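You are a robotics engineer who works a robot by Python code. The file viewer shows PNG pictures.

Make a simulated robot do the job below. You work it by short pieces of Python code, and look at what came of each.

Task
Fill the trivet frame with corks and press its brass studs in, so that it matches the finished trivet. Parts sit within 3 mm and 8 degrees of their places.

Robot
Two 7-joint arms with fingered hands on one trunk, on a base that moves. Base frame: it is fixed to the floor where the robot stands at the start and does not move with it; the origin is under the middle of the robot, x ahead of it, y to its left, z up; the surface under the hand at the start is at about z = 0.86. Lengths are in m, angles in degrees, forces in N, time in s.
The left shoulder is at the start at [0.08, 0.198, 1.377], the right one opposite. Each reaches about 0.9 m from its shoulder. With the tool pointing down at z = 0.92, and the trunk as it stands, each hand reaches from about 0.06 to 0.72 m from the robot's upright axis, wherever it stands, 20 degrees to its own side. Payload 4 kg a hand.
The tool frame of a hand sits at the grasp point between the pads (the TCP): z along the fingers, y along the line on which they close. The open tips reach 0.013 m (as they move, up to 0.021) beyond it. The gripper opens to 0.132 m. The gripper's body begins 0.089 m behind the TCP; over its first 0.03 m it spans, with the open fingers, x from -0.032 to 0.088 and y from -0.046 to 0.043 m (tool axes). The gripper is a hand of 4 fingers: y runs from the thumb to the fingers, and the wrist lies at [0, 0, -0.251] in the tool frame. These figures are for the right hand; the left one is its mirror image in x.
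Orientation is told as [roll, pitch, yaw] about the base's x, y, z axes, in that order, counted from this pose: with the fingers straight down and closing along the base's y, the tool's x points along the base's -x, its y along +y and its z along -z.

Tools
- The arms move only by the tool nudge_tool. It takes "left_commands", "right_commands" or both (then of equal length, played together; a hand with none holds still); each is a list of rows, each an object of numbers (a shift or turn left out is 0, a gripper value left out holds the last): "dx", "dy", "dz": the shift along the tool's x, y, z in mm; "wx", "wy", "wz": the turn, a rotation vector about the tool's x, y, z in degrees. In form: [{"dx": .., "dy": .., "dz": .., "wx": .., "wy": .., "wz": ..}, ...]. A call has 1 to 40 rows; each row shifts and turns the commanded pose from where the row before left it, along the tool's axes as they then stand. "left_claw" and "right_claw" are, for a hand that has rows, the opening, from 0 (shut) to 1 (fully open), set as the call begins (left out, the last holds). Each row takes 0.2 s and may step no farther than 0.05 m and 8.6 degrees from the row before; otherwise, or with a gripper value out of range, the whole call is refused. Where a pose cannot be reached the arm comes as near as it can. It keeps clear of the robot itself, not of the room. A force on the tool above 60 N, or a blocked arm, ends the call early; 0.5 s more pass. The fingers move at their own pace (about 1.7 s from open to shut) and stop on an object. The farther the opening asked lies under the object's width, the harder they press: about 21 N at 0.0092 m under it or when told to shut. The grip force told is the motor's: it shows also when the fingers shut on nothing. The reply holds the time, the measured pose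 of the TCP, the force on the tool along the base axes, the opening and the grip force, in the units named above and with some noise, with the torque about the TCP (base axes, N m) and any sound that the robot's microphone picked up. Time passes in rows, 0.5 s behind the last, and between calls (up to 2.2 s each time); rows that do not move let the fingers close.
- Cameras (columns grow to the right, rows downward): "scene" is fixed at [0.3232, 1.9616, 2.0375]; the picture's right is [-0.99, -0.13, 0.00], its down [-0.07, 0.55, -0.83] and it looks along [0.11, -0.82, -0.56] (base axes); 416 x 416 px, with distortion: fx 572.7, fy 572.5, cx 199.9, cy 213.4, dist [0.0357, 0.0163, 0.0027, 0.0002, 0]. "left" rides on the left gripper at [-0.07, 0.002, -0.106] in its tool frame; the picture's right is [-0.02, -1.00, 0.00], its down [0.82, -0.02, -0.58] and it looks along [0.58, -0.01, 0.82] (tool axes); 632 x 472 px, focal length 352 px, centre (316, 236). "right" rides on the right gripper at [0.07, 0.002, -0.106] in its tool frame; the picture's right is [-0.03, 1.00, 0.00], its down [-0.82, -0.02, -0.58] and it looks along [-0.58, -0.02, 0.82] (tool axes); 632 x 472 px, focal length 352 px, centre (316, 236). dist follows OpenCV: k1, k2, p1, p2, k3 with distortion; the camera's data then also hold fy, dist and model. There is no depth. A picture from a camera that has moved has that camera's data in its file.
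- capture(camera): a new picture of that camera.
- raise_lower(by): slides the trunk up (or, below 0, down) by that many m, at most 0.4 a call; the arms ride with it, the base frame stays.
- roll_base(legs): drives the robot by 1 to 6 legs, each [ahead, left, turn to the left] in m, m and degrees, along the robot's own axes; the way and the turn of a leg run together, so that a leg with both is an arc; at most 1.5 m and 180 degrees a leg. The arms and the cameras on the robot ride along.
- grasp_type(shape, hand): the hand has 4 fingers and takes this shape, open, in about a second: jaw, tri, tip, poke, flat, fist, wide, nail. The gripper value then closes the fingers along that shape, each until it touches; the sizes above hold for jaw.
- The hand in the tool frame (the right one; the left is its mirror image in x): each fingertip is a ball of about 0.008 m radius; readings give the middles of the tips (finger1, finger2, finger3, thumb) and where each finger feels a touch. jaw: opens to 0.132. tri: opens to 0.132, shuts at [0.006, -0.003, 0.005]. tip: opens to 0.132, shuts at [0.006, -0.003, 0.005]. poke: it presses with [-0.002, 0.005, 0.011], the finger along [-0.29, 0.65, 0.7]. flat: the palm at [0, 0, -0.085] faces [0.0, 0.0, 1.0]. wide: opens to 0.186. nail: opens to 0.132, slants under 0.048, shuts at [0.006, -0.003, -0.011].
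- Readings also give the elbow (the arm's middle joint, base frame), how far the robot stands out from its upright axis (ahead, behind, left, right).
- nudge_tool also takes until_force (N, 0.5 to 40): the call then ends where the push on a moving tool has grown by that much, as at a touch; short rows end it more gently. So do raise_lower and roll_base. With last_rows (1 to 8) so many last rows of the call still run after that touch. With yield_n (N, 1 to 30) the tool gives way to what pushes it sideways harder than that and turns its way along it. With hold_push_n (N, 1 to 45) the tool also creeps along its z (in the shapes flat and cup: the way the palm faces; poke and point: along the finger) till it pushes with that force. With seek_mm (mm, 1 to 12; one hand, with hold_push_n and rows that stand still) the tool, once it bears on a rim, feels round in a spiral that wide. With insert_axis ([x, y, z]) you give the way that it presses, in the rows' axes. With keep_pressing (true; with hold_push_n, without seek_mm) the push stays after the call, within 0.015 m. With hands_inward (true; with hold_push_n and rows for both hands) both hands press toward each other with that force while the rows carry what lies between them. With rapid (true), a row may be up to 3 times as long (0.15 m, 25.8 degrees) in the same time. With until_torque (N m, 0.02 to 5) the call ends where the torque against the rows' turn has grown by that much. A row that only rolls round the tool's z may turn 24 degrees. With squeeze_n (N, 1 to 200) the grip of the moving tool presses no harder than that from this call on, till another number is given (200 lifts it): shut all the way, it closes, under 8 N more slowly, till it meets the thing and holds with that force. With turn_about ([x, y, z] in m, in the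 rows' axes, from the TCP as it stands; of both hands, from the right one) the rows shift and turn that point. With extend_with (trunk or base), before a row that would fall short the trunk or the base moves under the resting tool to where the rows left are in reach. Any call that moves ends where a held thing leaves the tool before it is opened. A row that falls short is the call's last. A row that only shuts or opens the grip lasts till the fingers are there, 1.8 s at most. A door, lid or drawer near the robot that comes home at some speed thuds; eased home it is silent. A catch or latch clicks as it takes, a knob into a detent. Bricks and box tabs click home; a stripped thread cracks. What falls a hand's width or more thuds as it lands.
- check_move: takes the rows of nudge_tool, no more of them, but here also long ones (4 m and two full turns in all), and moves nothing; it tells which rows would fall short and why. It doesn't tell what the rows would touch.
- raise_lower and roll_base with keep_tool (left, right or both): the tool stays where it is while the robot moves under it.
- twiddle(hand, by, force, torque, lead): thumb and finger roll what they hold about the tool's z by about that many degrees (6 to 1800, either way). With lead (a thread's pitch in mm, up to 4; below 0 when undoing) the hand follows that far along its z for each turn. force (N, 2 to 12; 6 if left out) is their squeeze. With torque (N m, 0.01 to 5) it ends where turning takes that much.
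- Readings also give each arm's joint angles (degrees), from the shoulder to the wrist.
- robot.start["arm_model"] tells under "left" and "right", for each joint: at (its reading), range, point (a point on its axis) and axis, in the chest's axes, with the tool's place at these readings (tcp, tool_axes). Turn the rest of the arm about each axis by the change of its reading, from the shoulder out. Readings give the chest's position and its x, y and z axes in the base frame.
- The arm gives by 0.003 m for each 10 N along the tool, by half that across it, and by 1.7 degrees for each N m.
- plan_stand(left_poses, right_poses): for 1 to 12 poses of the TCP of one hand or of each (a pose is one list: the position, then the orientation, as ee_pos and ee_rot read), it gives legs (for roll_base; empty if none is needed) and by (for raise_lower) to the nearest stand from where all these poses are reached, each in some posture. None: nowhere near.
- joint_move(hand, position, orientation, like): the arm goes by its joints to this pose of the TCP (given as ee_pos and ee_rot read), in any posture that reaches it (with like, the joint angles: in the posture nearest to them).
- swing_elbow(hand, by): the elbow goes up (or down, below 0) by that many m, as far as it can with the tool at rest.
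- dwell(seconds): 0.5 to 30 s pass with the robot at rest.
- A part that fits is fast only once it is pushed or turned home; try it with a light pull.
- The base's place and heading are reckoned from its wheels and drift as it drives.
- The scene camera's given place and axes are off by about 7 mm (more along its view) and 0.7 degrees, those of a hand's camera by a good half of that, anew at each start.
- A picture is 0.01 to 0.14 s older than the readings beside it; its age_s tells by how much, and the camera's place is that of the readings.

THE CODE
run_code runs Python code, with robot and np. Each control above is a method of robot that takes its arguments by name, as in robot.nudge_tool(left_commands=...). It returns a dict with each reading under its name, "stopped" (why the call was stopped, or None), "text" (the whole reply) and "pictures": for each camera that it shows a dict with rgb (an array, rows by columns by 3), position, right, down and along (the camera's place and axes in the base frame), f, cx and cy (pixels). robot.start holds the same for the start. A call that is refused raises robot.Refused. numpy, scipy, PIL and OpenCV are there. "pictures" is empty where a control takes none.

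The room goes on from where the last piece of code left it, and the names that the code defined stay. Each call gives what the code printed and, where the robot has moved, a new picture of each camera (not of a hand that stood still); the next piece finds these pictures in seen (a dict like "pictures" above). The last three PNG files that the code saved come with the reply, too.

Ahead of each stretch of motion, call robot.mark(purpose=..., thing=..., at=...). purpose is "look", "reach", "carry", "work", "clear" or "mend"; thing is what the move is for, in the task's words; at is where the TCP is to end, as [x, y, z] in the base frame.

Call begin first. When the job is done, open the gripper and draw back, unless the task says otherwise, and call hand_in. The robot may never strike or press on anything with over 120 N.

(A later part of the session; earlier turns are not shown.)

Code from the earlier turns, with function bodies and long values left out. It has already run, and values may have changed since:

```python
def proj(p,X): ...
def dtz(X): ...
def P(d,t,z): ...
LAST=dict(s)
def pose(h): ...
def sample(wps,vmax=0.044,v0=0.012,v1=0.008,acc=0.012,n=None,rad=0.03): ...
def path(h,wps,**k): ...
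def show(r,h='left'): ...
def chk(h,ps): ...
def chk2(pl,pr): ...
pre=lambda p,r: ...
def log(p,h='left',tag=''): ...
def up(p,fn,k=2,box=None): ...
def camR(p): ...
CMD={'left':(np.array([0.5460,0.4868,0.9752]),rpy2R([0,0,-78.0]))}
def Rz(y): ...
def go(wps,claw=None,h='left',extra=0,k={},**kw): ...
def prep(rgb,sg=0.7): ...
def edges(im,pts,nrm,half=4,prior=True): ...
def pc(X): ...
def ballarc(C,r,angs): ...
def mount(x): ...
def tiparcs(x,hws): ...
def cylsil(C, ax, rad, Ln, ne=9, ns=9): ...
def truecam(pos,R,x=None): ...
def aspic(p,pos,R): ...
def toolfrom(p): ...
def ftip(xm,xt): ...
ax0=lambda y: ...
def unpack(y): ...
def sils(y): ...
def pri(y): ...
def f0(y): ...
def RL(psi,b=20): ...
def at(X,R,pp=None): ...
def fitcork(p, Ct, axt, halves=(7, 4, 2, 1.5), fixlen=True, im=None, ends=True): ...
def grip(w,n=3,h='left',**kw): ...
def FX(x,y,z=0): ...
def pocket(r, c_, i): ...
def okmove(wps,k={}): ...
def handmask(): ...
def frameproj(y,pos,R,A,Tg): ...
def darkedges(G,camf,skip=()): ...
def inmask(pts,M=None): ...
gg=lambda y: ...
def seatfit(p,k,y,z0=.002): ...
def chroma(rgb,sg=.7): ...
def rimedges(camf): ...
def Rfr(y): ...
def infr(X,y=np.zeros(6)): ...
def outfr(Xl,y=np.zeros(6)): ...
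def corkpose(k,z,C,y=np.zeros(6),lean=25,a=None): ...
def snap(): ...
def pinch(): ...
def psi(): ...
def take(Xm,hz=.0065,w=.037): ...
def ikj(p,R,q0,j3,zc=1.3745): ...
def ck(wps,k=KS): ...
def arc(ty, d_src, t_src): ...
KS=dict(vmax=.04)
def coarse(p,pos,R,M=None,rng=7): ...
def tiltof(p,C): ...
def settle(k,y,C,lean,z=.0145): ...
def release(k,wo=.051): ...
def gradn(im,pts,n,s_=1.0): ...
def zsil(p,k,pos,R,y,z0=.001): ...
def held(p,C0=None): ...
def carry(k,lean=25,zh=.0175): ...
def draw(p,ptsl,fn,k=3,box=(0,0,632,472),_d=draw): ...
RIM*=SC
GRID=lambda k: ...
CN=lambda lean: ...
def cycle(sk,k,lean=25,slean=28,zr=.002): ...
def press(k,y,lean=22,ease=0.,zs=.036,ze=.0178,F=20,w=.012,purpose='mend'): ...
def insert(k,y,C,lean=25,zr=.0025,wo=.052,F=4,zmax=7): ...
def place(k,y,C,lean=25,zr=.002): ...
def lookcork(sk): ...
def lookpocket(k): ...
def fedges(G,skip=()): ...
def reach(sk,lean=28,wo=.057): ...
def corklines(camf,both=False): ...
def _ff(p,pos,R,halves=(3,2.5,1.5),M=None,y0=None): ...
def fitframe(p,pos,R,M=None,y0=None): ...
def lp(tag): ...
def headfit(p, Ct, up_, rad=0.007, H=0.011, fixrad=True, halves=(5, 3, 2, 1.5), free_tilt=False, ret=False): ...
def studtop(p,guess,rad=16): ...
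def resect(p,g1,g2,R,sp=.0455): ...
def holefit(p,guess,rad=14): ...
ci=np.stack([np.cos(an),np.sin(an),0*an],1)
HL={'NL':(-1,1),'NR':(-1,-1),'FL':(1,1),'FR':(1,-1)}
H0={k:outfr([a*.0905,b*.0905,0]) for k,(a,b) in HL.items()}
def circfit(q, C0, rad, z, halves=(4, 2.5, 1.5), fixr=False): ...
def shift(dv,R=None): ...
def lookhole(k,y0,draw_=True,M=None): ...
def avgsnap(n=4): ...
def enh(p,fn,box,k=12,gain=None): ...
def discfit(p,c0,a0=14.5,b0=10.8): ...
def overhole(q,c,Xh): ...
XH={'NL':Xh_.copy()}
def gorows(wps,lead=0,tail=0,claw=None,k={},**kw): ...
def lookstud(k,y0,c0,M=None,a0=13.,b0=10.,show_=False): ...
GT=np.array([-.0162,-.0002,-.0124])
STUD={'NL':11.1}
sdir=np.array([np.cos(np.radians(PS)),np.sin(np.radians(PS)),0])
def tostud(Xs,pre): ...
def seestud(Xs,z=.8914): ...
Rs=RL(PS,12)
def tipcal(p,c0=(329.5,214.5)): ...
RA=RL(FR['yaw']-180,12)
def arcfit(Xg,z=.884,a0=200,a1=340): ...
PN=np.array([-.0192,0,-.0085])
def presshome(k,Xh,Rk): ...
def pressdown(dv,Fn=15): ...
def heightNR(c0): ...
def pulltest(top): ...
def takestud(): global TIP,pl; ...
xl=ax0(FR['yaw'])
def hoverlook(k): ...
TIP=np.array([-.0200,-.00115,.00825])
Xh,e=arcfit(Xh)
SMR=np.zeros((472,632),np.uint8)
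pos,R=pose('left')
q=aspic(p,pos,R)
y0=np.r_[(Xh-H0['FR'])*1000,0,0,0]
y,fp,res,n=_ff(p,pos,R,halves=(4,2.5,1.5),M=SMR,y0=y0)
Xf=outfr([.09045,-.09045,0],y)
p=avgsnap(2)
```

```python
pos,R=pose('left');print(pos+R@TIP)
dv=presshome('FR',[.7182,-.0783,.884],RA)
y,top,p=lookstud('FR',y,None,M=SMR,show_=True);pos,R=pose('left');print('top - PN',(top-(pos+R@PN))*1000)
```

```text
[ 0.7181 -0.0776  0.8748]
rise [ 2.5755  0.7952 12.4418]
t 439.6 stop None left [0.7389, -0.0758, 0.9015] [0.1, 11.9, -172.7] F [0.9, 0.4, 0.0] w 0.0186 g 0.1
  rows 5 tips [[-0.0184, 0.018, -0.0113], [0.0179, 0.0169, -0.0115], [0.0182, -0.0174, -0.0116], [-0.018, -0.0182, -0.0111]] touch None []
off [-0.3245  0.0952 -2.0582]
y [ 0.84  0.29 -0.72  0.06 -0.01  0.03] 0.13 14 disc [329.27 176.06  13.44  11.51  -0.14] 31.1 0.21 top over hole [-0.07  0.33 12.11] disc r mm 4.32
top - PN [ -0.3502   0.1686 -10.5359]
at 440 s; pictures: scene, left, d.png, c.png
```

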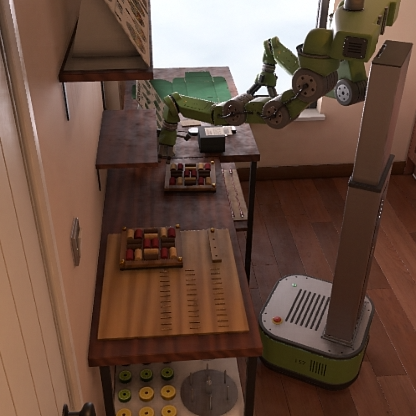

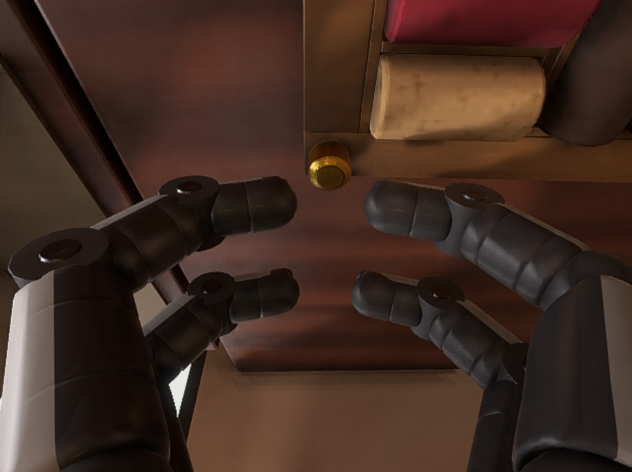

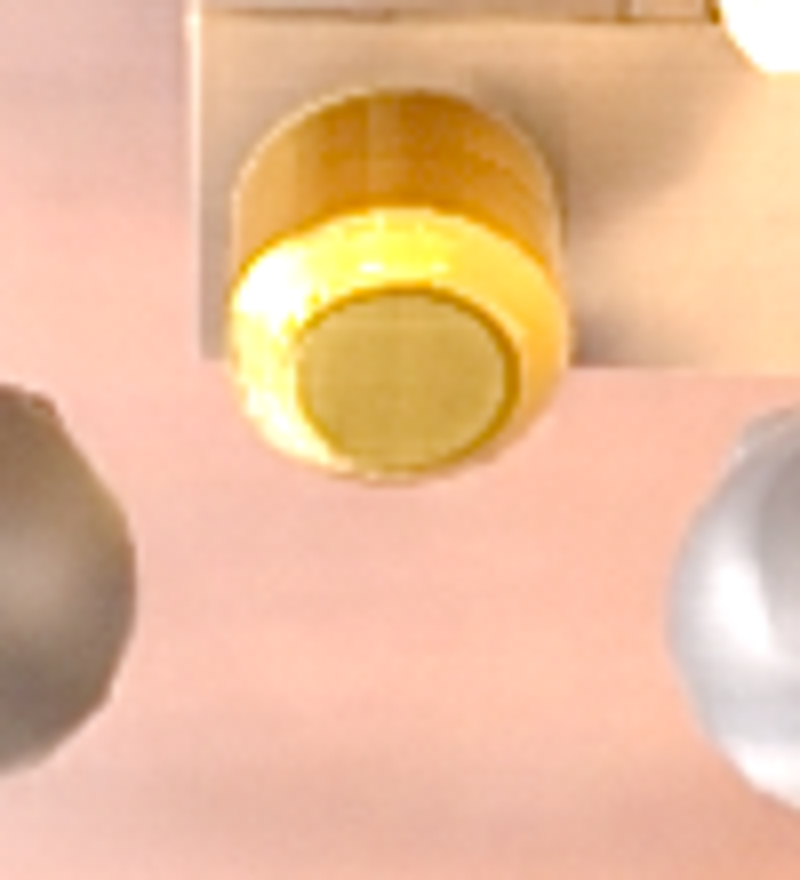

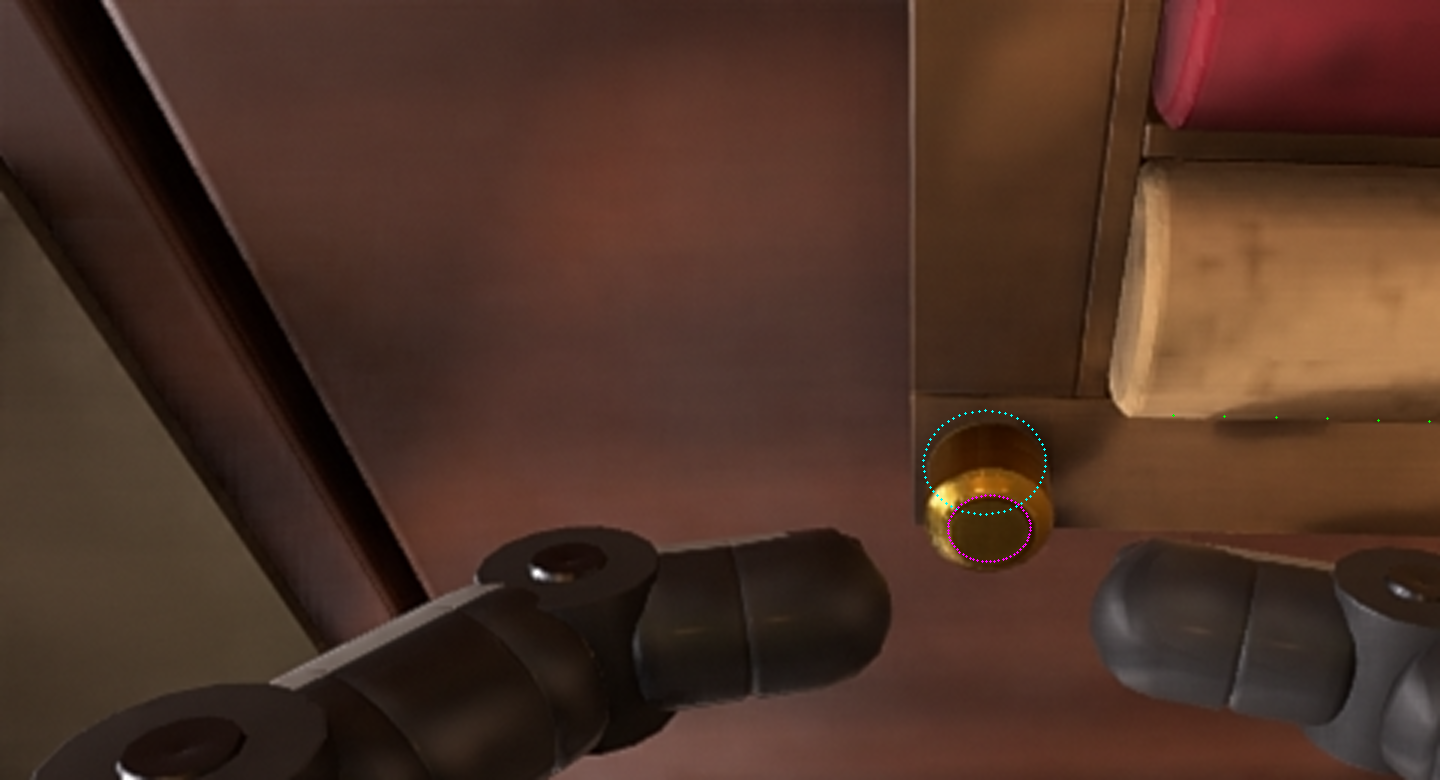

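```python
r=pressdown(np.array([-.0003,.0002,-.0025]))
r=gorows([shift(-.0015*xl+[0,0,.002])],lead=0,tail=2,claw=.021,k=dict(vmax=.003,v0=.003,v1=.003))
y,top,p=lookstud('FR',y,None,M=SMR,show_=True);enh(p,'d.png',(280,130,380,240),8)
```

```text
t 443.4 stop stopped in row 13 (left hand): the force on the tool changed by as much as was asked; the commanded pose now lies on the row's line, as far along as the tool got left [0.7397, -0.078, 0.8943] [0.1, 11.7, -172.7] F [0.4, 0.2, 2.7] w 0.0001 g 20.6
  rows 13 tips [[-0.018, 0.0034, -0.0125], [0.0183, 0.0051, -0.011], [0.0179, -0.0048, -0.012], [-0.0186, -0.0053, -0.0125]] touch None ['heard: snap']
t 444.5 stop None left [0.7371, -0.0758, 0.8958] [0.1, 11.8, -172.8] F [-0.2, -0.3, 0.4] w 0.0195 g 0.1
  rows 3 tips [[-0.0177, 0.0183, -0.0107], [0.0183, 0.0184, -0.0108], [0.0184, -0.0179, -0.0105], [-0.0183, -0.0189, -0.0111]] touch None ['left_mean force: [-0.02, -0.24, 0.29]']
y [ 1.07  0.09 -0.32  0.08 -0.02  0.02] 0.12 12 disc [329.37 190.87  12.66  10.92   0.45] 30.4 0.24 top over hole [-0.17  0.84 11.02] disc r mm 4.0
at 444 s; pictures: scene, left, c.png, d.png
```

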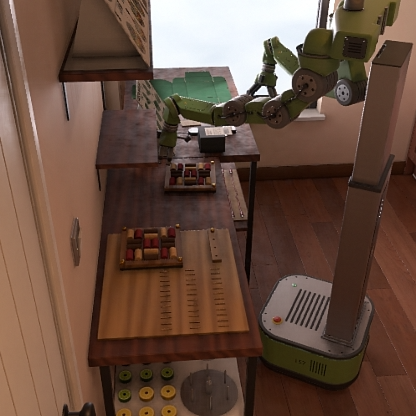

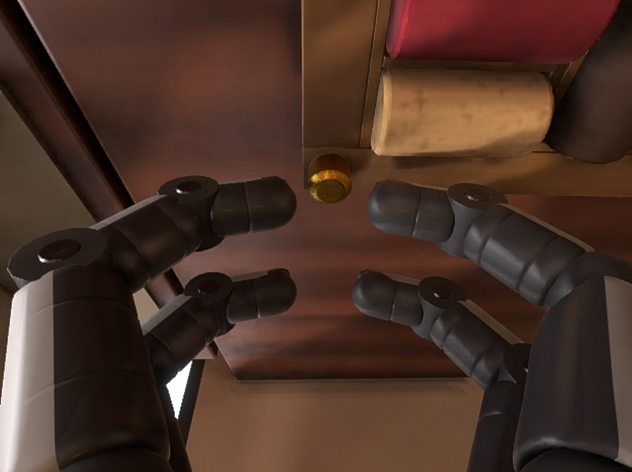

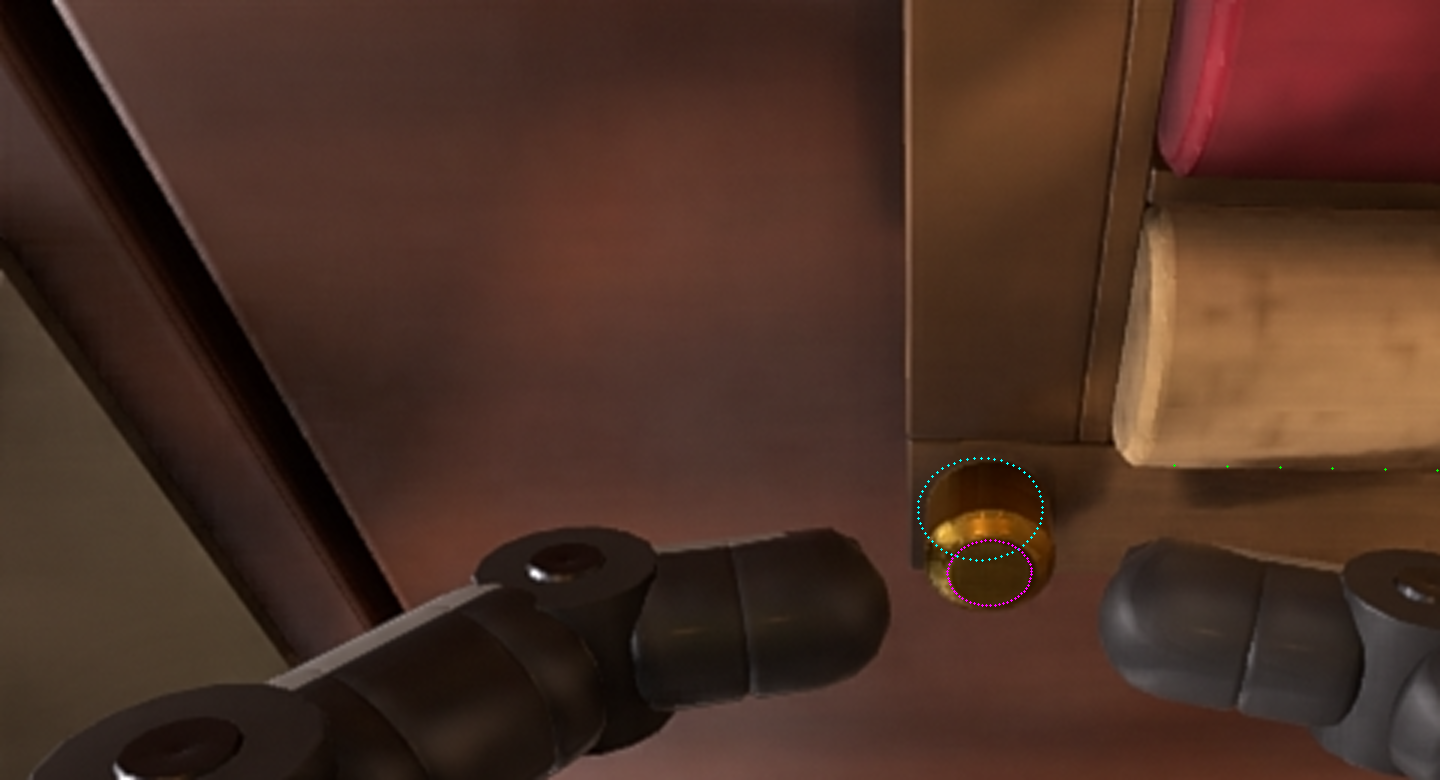

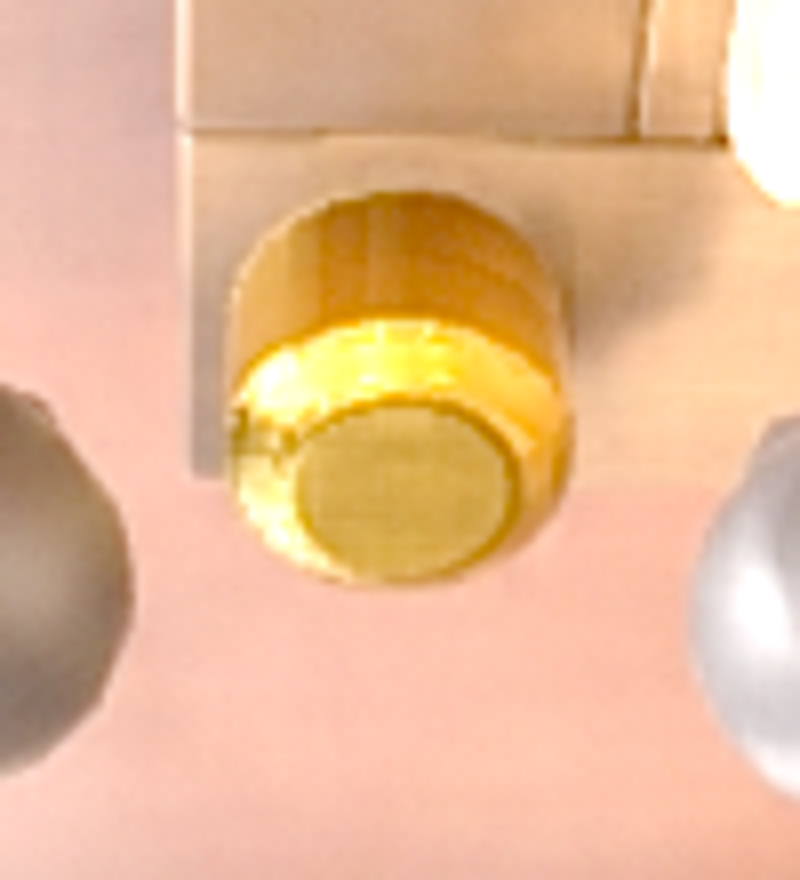

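```python
p=pulltest(top)
pos,R=pose('left');q=aspic(p,pos,R);print(np.round(prep(p['rgb'],.4).mean(-1)[140:175,325:334].mean(1)))
```

```text
[-0.3878  0.0171 -8.5185]
t 445.5 stop None left [0.7366, -0.0767, 0.8862] [0.0, 11.8, -172.8] F [-0.5, -0.5, -0.5] w 0.0206 g 0.0
  rows 3 tips [[-0.0177, 0.0183, -0.0107], [0.0183, 0.0184, -0.0108], [0.0184, -0.0179, -0.0105], [-0.0183, -0.0189, -0.0111]] touch None []
t 448.6 stop None left [0.7377, -0.0776, 0.8919] [0.1, 11.8, -172.7] F [-0.8, -0.5, 1.2] w 0.0052 g 1.5
  rows 10 tips [[-0.0179, 0.0127, -0.0104], [0.0175, 0.0078, -0.0119], [0.018, -0.0082, -0.0121], [-0.0179, -0.0121, -0.0104]] touch [[-0.0194, 0.007, -0.0039], None, None, [-0.0196, -0.0066, -0.0051]] []
[ 96.  96.  95.  95.  94.  94.  93.  92.  91.  89.  90.  90.  93. 112.  99.  98.  98.  99.  99.  96.  61.  53.  55.  58.  59.  60.  62.  63.  66.  65.  66.
  68.  69.  69.  66.]
at 449 s; pictures: scene, left, d.png
```

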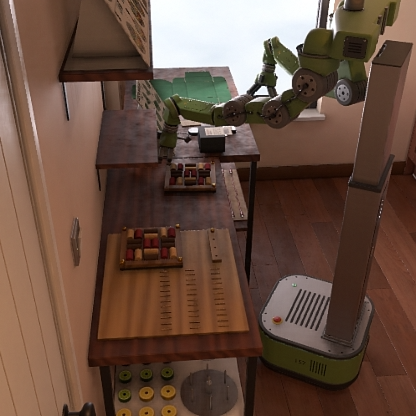

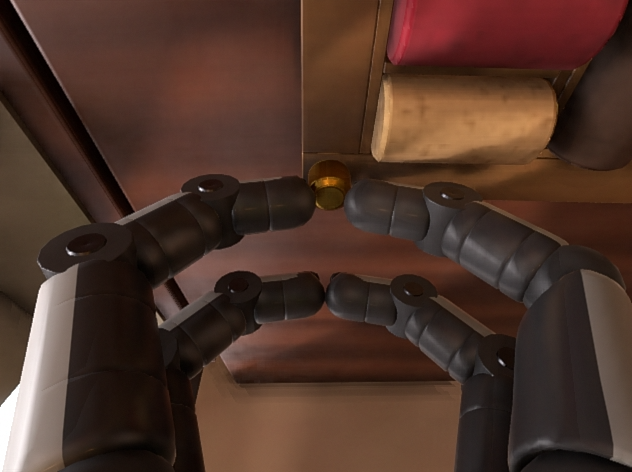

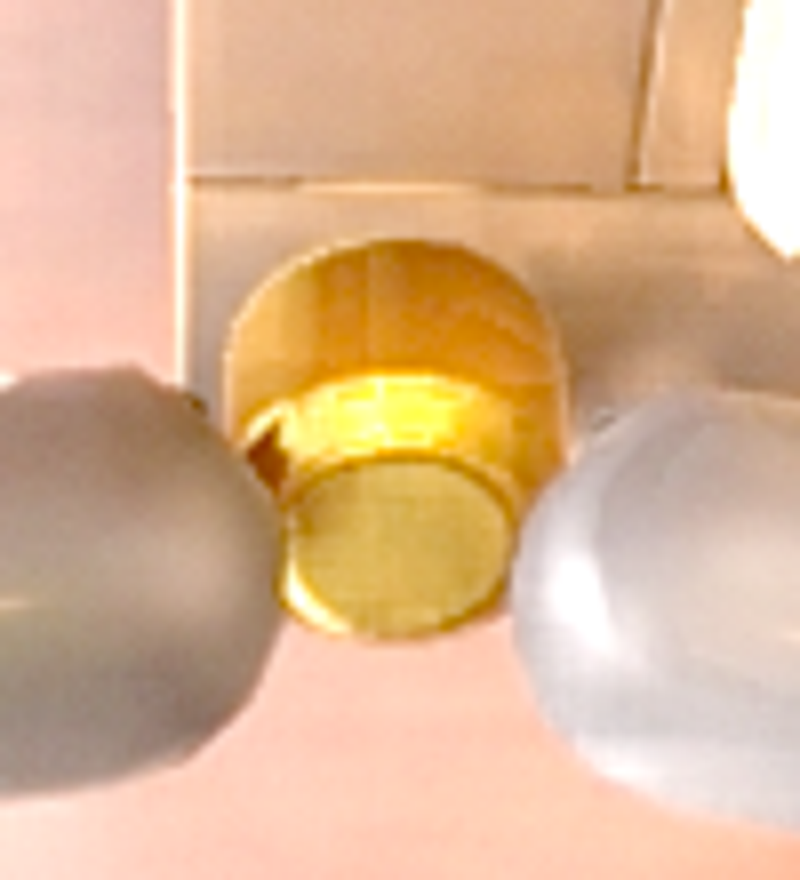

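```python
STUD['FR']=11.0
S4=np.array([.4778,.4126,.8914])+.0447*sdir;print(dtz(S4))
tostud(S4,[shift([0,0,.020])+(.012,),at(P(.635,-.15,.928),RL(-164,12))+(.05,),at(P(.595,.0,.930),RL(-126,12))+(.08,),at(P(.57,.16,.926),RL(-90,12))+(.05,)])
X,dv=seestud(S4);print(dv*1000)
```

```text
[0.5545 0.2557 0.8914]
t 454.4 stop None left [0.4838, 0.3907, 0.8948] [-0.1, 12.2, -79.2] F [0.1, 0.1, -0.5] w 0.0211 g 0.1
  rows 20 tips [[-0.0182, 0.0193, -0.0109], [0.0184, 0.0183, -0.0105], [0.0181, -0.0174, -0.0109], [-0.0185, -0.0189, -0.011]] touch None []
[41.3, -39.0, 78.2, 58.6, 27.1, -116.6, 25.0]
guess [333.1 178.7] disc [331.69 181.14  13.77  10.97  -0.02] 37.2 0.06 X [0.4868 0.3698 0.8914] dX [0.2 1.  0. ] in tool [-21.3  -0.9  -1.1]
[ -0.2416  -2.7293 -12.0968]
at 454 s; pictures: scene, left, c.png
```

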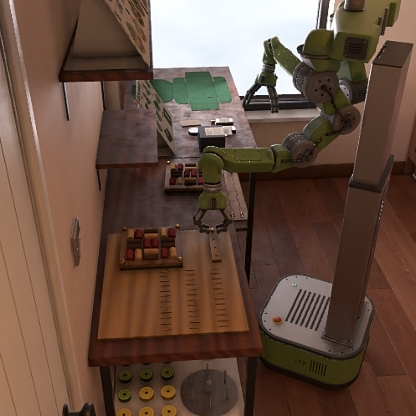

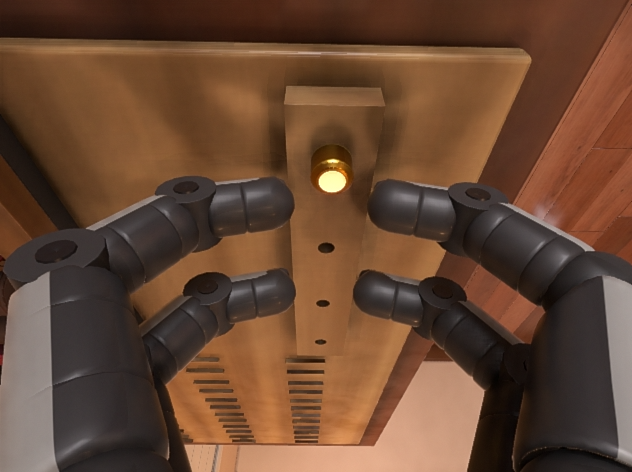

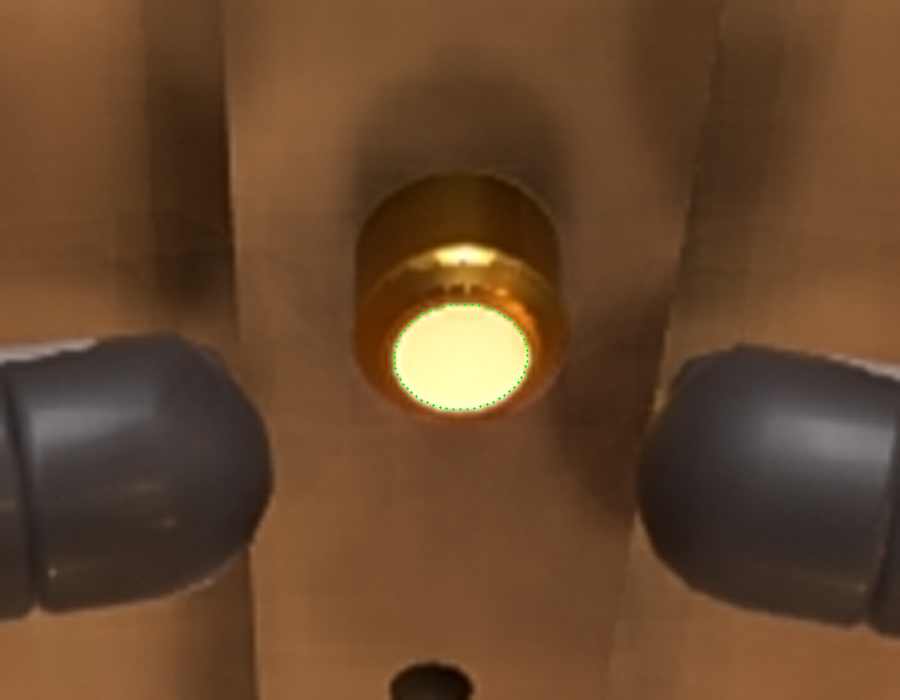

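```python
S4=X.copy();CH=np.array(LAST['chest position']);RC=np.array(LAST['chest axes']).T;q0=np.array(LAST['left_joint angles'])
print(ikj(*pose('left'),q0,q0[2]))
for j3 in(74,78,82):
    print(j3,[ikj(*w[:2],q0,j3)[0][:2].tolist() for w in [at(S4,Rs,GT),at(S4+[0,0,.014],Rs,GT),at(S4+[0,0,.024],Rs,GT),at(P(.60,.19,.912),RL(-92,12),TIP),at(P(.63,.07,.912),RL(-135,12),TIP)]])
```

```text
(array([  41.,  -38.,   78.,   57.,   27., -116.,   25.]), np.float64(0.0), 'j3pt', array([-0.001,  0.128]), 'elbow z', np.float64(1.138))
74 [[41.0, -37.0], [41.0, -37.0], [41.0, -36.0], [30.0, -29.0], [14.0, -23.0]]
78 [[41.0, -38.0], [41.0, -38.0], [41.0, -38.0], [30.0, -30.0], [14.0, -24.0]]
82 [[41.0, -40.0], [41.0, -40.0], [41.0, -40.0], [30.0, -32.0], [14.0, -26.0]]
at 454 s; pictures: none, as the robot has not moved
```

```python
r=gorows([shift([-.0003,-.0008,-.005])+(.003,),shift([-.0003,-.0008,dv[2]-.0003])],tail=1,k=dict(vmax=.005,v0=.004,v1=.0015),until_force=2.5);print(r['left_joint angles'])
X,dv=seestud(S4);print(dv*1000)
if np.hypot(dv[0],dv[1])<.0011 and abs(dv[2])<.0009:takestud()
```

```text
t 455.9 stop stopped in row 4 (left hand): the force on the tool changed by as much as was asked; the commanded pose now lies on the row's line, as far along as the tool got left [0.4836, 0.3877, 0.8823] [-0.1, 12.1, -79.2] F [0.0, -0.4, 0.9] w 0.0212 g 0.0
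  rows 4 tips [[-0.0182, 0.0193, -0.0109], [0.0184, 0.0183, -0.0105], [0.0181, -0.0174, -0.0109], [-0.0181, -0.0177, -0.0113]] touch [[-0.0226, 0.0138, -0.0034], None, None, [-0.0223, -0.0127, -0.0031]] []
[40.9, -38.3, 76.6, 58.0, 26.1, -114.6, 24.6]
guess [329.6 215.2] disc [332.89 214.08  14.47  10.71  -0.01] 42.2 0.06 X [0.486  0.3692 0.8914] dX [-0.9 -0.7  0. ] in tool [-16.3  -1.2 -12.8]
[-0.8914 -0.3978  0.371 ]
t 456.8 stop None left [0.4833, 0.3882, 0.8818] [-0.1, 12.1, -79.2] F [-1.2, -0.2, -0.2] w 0.01 g 7.6
  tips [[-0.0174, 0.0123, -0.0115], [0.0185, 0.0056, -0.0162], [0.0178, -0.0056, -0.0149], [-0.0182, -0.0129, -0.012]]
[[-0.0174, 0.0055, -0.0086], None, None, [-0.0177, -0.0069, -0.0086]]
(array([332.28, 217.58,  14.57,  10.74,   0.  ]), np.float64(42.5), np.float64(0.08))
t 458.1 stop None left [0.4831, 0.3884, 0.9053] [-0.1, 12.2, -79.2] F [-0.2, 0.1, 0.4] w 0.0059 g 3.3
  rows 4 tips [[-0.0174, 0.0133, -0.0104], [0.0176, 0.0082, -0.0123], [0.018, -0.0067, -0.0121], [-0.0174, -0.0129, -0.0102]] touch [[-0.017, 0.0073, -0.0091], None, None, [-0.0164, -0.0076, -0.0105]] []
disc [330.47 213.64  14.44  10.45   0.01] 43.6 tip edge 330.11 167.07 res 0.13 TIP [-20.22  -0.77   8.02]
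at 458 s; pictures: scene, left, c.png, d.png
```

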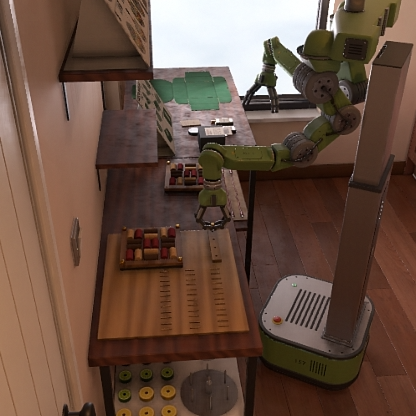

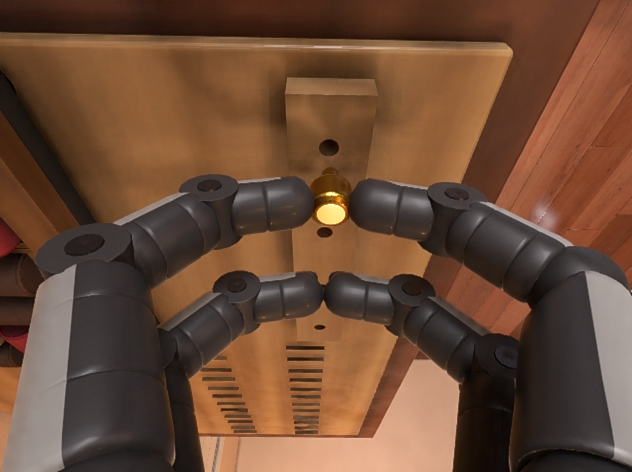

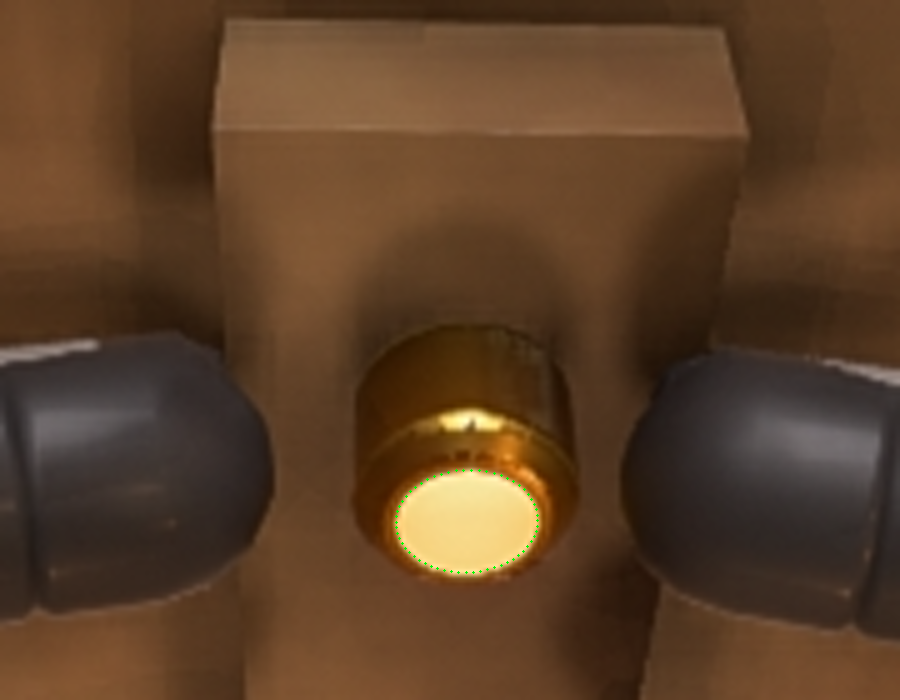

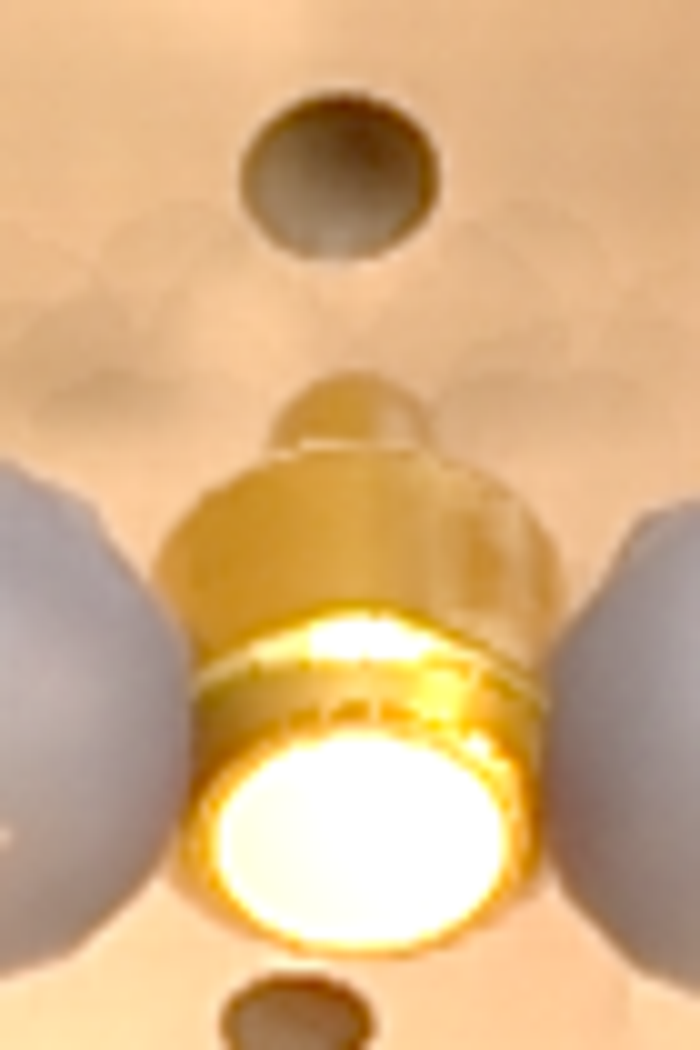

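```python
ss=[robot.capture(camera='scene')['pictures']['scene'] for _ in range(6)];s=dict(ss[0]);s['rgb']=np.mean([a['rgb'].astype(float) for a in ss],0).astype(np.uint8)
pos,R=pose('left')
known=np.array([outfr([a*RIM,b*RIM,0]) for a,b in HL.values()]+[XH[k]+[0,0,.007] for k in XH]+[pos+R@np.array([0,0,-.251]),pos+R@np.array([0,0,-.138]),pos+R@GT])
print(proj(s,known).round(1))
sh=[proj(s,np.array([P(d,t,1.09) for t in np.linspace(-.32,.13,16)])) for d in(.70,.73)]
draw(s,[proj(s,known)]+sh,'c.png',7,(90,95,240,240))
up(s,'d.png',7,(90,95,240,240))
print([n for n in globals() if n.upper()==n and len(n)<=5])
```

```text
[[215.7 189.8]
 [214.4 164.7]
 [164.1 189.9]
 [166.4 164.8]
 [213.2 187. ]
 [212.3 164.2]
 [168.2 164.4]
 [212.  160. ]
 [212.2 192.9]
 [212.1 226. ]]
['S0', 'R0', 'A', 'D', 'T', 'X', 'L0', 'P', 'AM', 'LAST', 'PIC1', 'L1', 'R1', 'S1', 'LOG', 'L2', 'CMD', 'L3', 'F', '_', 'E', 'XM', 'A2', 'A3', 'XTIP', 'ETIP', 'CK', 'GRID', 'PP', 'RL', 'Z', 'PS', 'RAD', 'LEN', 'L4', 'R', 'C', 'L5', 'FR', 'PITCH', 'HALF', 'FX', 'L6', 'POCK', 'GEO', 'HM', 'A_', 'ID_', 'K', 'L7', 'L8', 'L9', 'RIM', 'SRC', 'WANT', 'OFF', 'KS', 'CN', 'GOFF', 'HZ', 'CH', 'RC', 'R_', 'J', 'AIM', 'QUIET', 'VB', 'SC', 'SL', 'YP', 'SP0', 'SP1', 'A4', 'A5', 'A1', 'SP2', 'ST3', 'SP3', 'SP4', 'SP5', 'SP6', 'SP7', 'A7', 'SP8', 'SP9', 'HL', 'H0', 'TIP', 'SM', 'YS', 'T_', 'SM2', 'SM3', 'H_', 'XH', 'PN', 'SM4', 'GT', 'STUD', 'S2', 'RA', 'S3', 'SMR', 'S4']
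at 458 s; pictures: c.png, d.png
```

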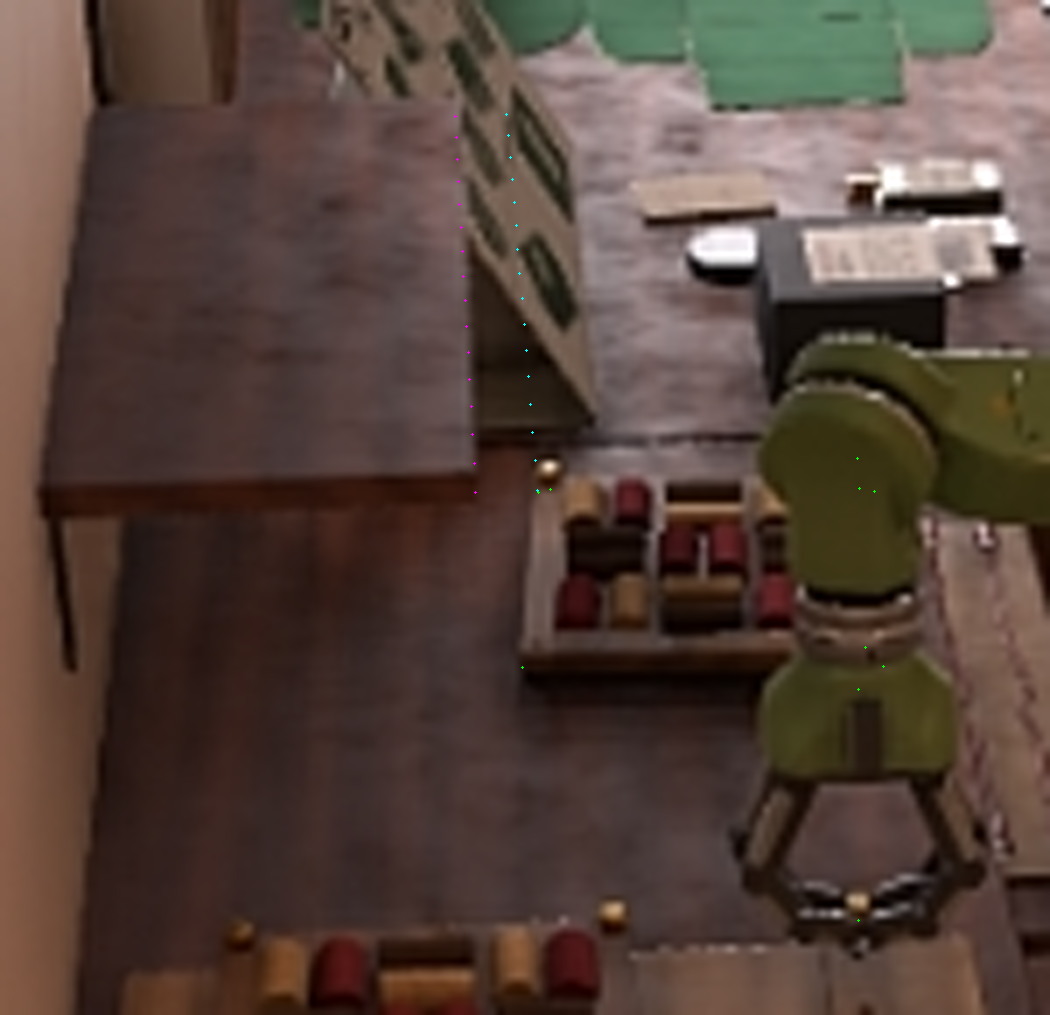

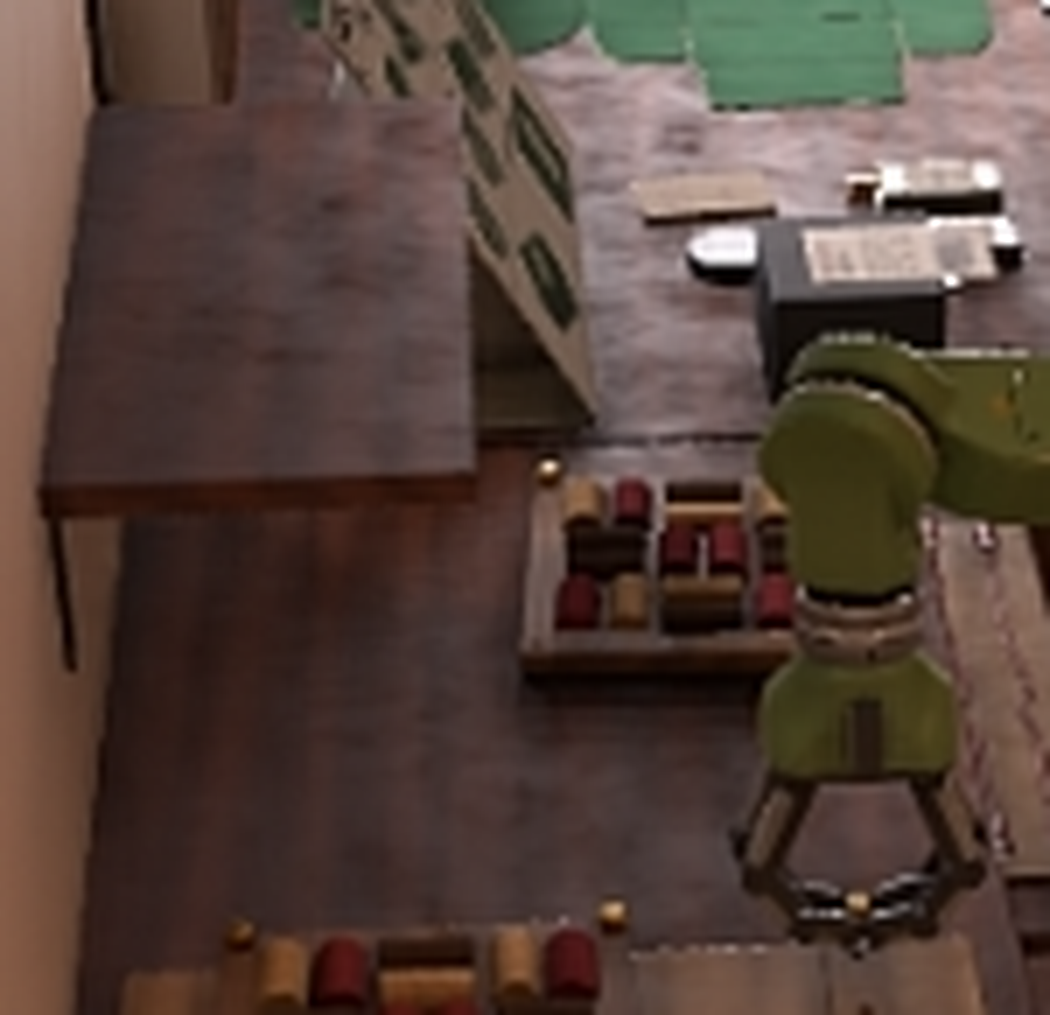

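```python
wps=[at(P(.60,.19,.909),RL(-98,12),TIP)+(.05,),at(P(.635,.065,.904),RL(-146,12),TIP)+(.06,),at(P(.672,-.012,.8995),RL(-170,12),TIP)+(.025,),at(H0['FL']+[0,0,.013],RA,TIP)]
ps=sample([CMD['left']]+wps,**KS)
for p_,R_ in ps[::2]+[ps[-1]]:print(np.round(dtz(p_+R_@np.array([0,0,-.19])),3),np.round(dtz(p_+R_@np.array([.052,0,-.135])),3),np.round(infr(p_+R_@TIP),3))
if okmove(wps,KS):
    robot.mark(purpose='carry',thing='brass stud',at=wps[-1][0].tolist())
    r=gorows(wps,k=dict(vmax=.036,v1=.005,acc=.008),tail=2);print(r['left_joint angles'],r['chest position'],(pose('left')[0]-CMD['left'][0])*1000)
    Xh,e=hoverlook('FL')
    up(robot.capture(camera='scene')['pictures']['scene'],'d.png',6,(110,80,240,220))
```

```text
[0.555 0.235 1.092] [0.556 0.298 1.049] [-0.079  0.385  0.01 ]
[0.572 0.206 1.099] [0.582 0.268 1.056] [-0.057  0.357  0.017]
[0.593 0.162 1.106] [0.617 0.219 1.063] [-0.027  0.314  0.024]
[0.599 0.127 1.105] [0.637 0.176 1.062] [-0.013  0.277  0.023]
[0.606 0.093 1.104] [0.655 0.132 1.061] [0.    0.242 0.022]
[0.615 0.061 1.102] [0.672 0.086 1.059] [0.016 0.205 0.02 ]
[0.632 0.023 1.1  ] [0.693 0.033 1.057] [0.038 0.164 0.018]
[ 0.656 -0.019  1.097] [ 0.718 -0.022  1.054] [0.066 0.12  0.015]
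[ 0.678 -0.05   1.095] [ 0.74  -0.055  1.052] [0.09  0.091 0.013]
[ 0.678 -0.05   1.095] [ 0.74  -0.055  1.052] [0.09  0.091 0.013]
t 462.3 stop None left [0.7109, 0.0994, 0.9093] [-0.1, 12.1, -172.9] F [0.6, 0.9, -0.8] w 0.0061 g 3.2
  rows 21 tips [[-0.0178, 0.011, -0.0115], [0.0176, 0.0082, -0.0123], [0.0174, -0.0078, -0.0126], [-0.0174, -0.0129, -0.0102]] touch [[-0.0173, 0.0063, -0.0101], None, None, [-0.0174, -0.0072, -0.0106]] ['left_mean force: [0.21, 0.06, -0.29]']
[4.4, 4.5, 55.0, 37.8, 28.3, -103.8, -37.3] [0.0514, 0.0391, 1.3751] [-0.6602 -2.6422  0.2985]
disc [331.9  214.33  16.38  11.58  -0.06] 45.0 tip edge 329.88 167.84 res 0.23 TIP [-20.03  -0.69   7.81]
[335.6734 152.1073] [335.8708 155.4775] 178 (np.int64(15), np.int64(16))
[0.6949 0.101  0.884 ] 3.123409542429646 0.17750407077864644 hole-tip [  2.0954   3.1023 -13.2237]
at 462 s; pictures: scene, left, a.png, c.png, d.png
```

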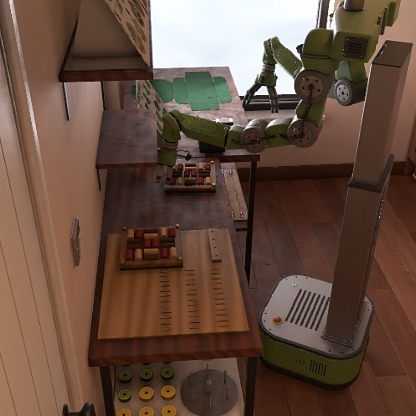

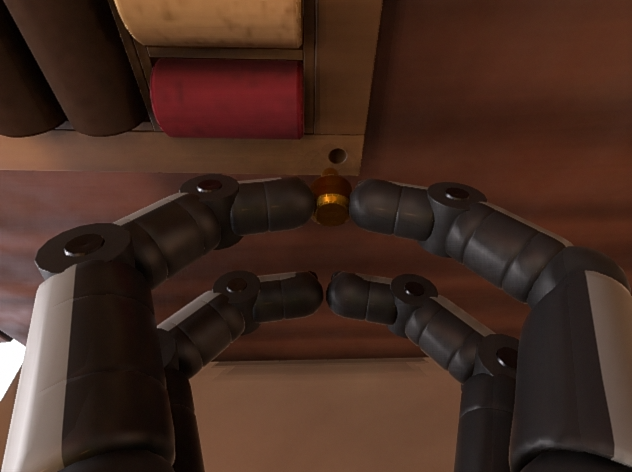

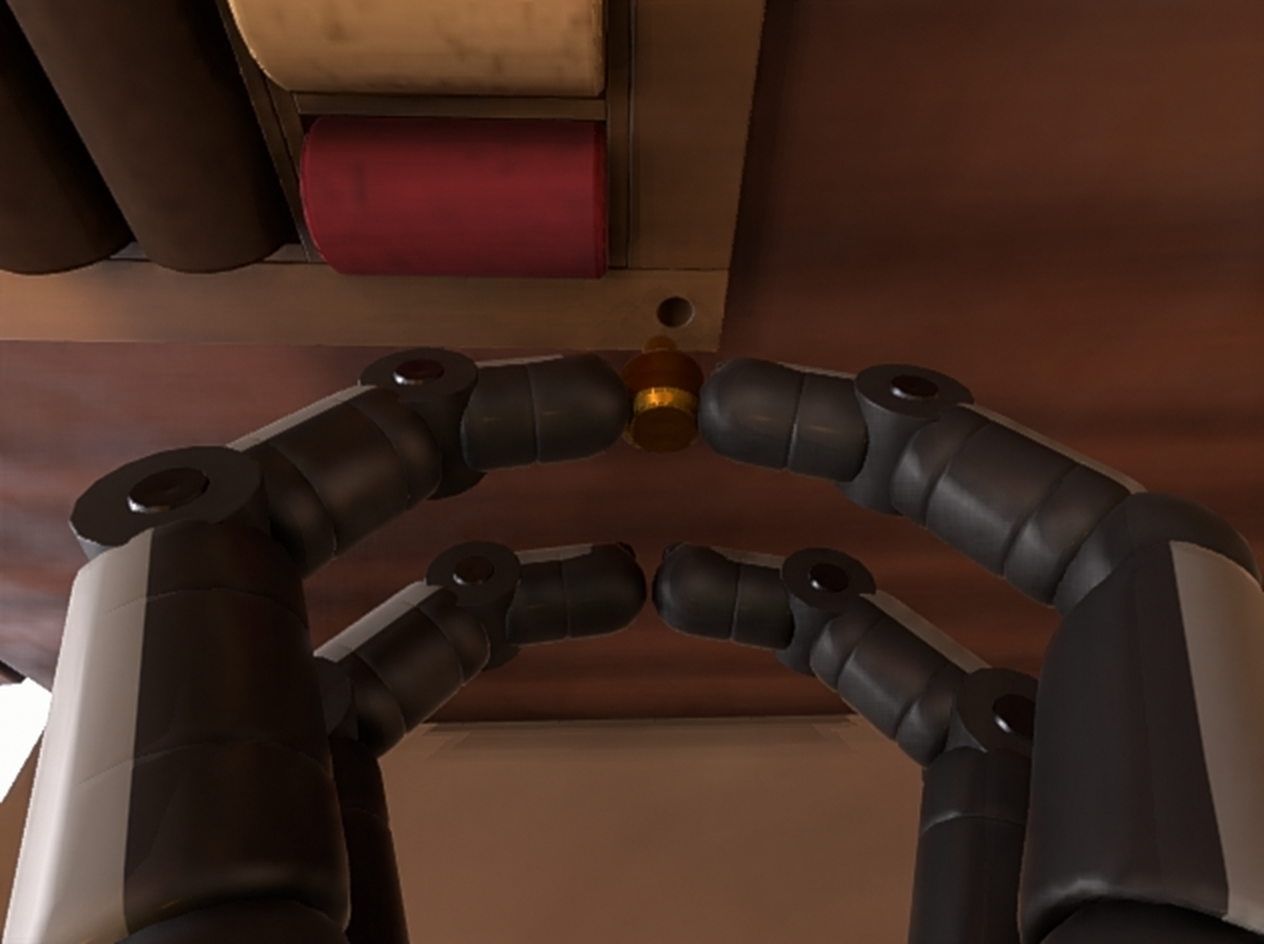

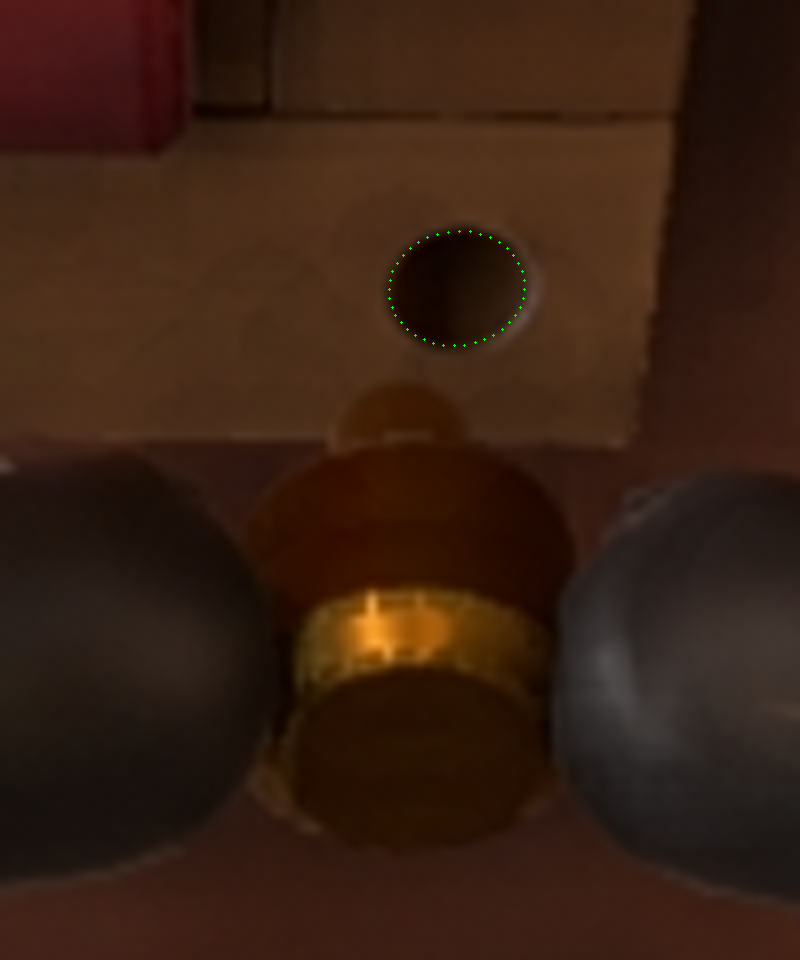

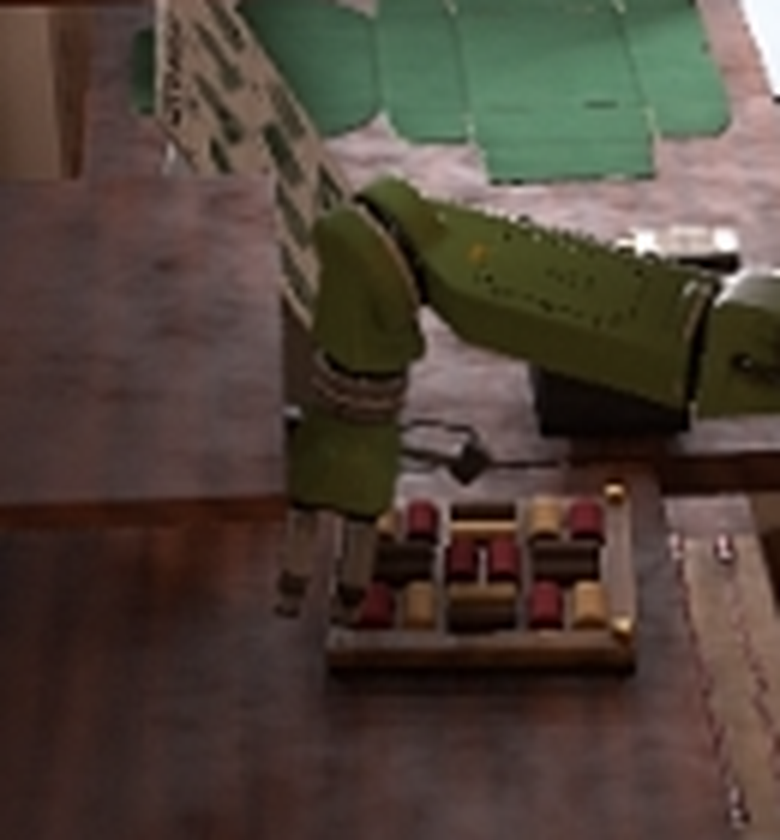

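```python
TIP=np.array([-.02012,-.00072,.0079]);Xh=Xh+[0,.0002,0]
r=gorows([shift([.0018,.0016,-.004])+(.002,),shift([.0018,.0016,e[2]+.002])],tail=2,k=dict(vmax=.004,v0=.004,v1=.0015),until_force=2.5)
Xh,e=arcfit(Xh)
```

```text
t 463.7 stop None left [0.7116, 0.1011, 0.8977] [-0.1, 12.2, -172.9] F [0.2, 0.1, -0.5] w 0.0061 g 2.5
  rows 6 tips [[-0.0178, 0.011, -0.0115], [0.0176, 0.0082, -0.0123], [0.0174, -0.0078, -0.0126], [-0.0174, -0.0129, -0.0102]] touch [[-0.0164, 0.0055, -0.01], None, None, [-0.0176, -0.0072, -0.0098]] ['left_mean force: [-0.28, -0.03, -0.07]']
hole [0.6933 0.1004 0.884 ] res 0.31 hole-tip [-0.3   0.8  -1.73] along/side -0.2 0.83
at 464 s; pictures: scene, left, c.png
```

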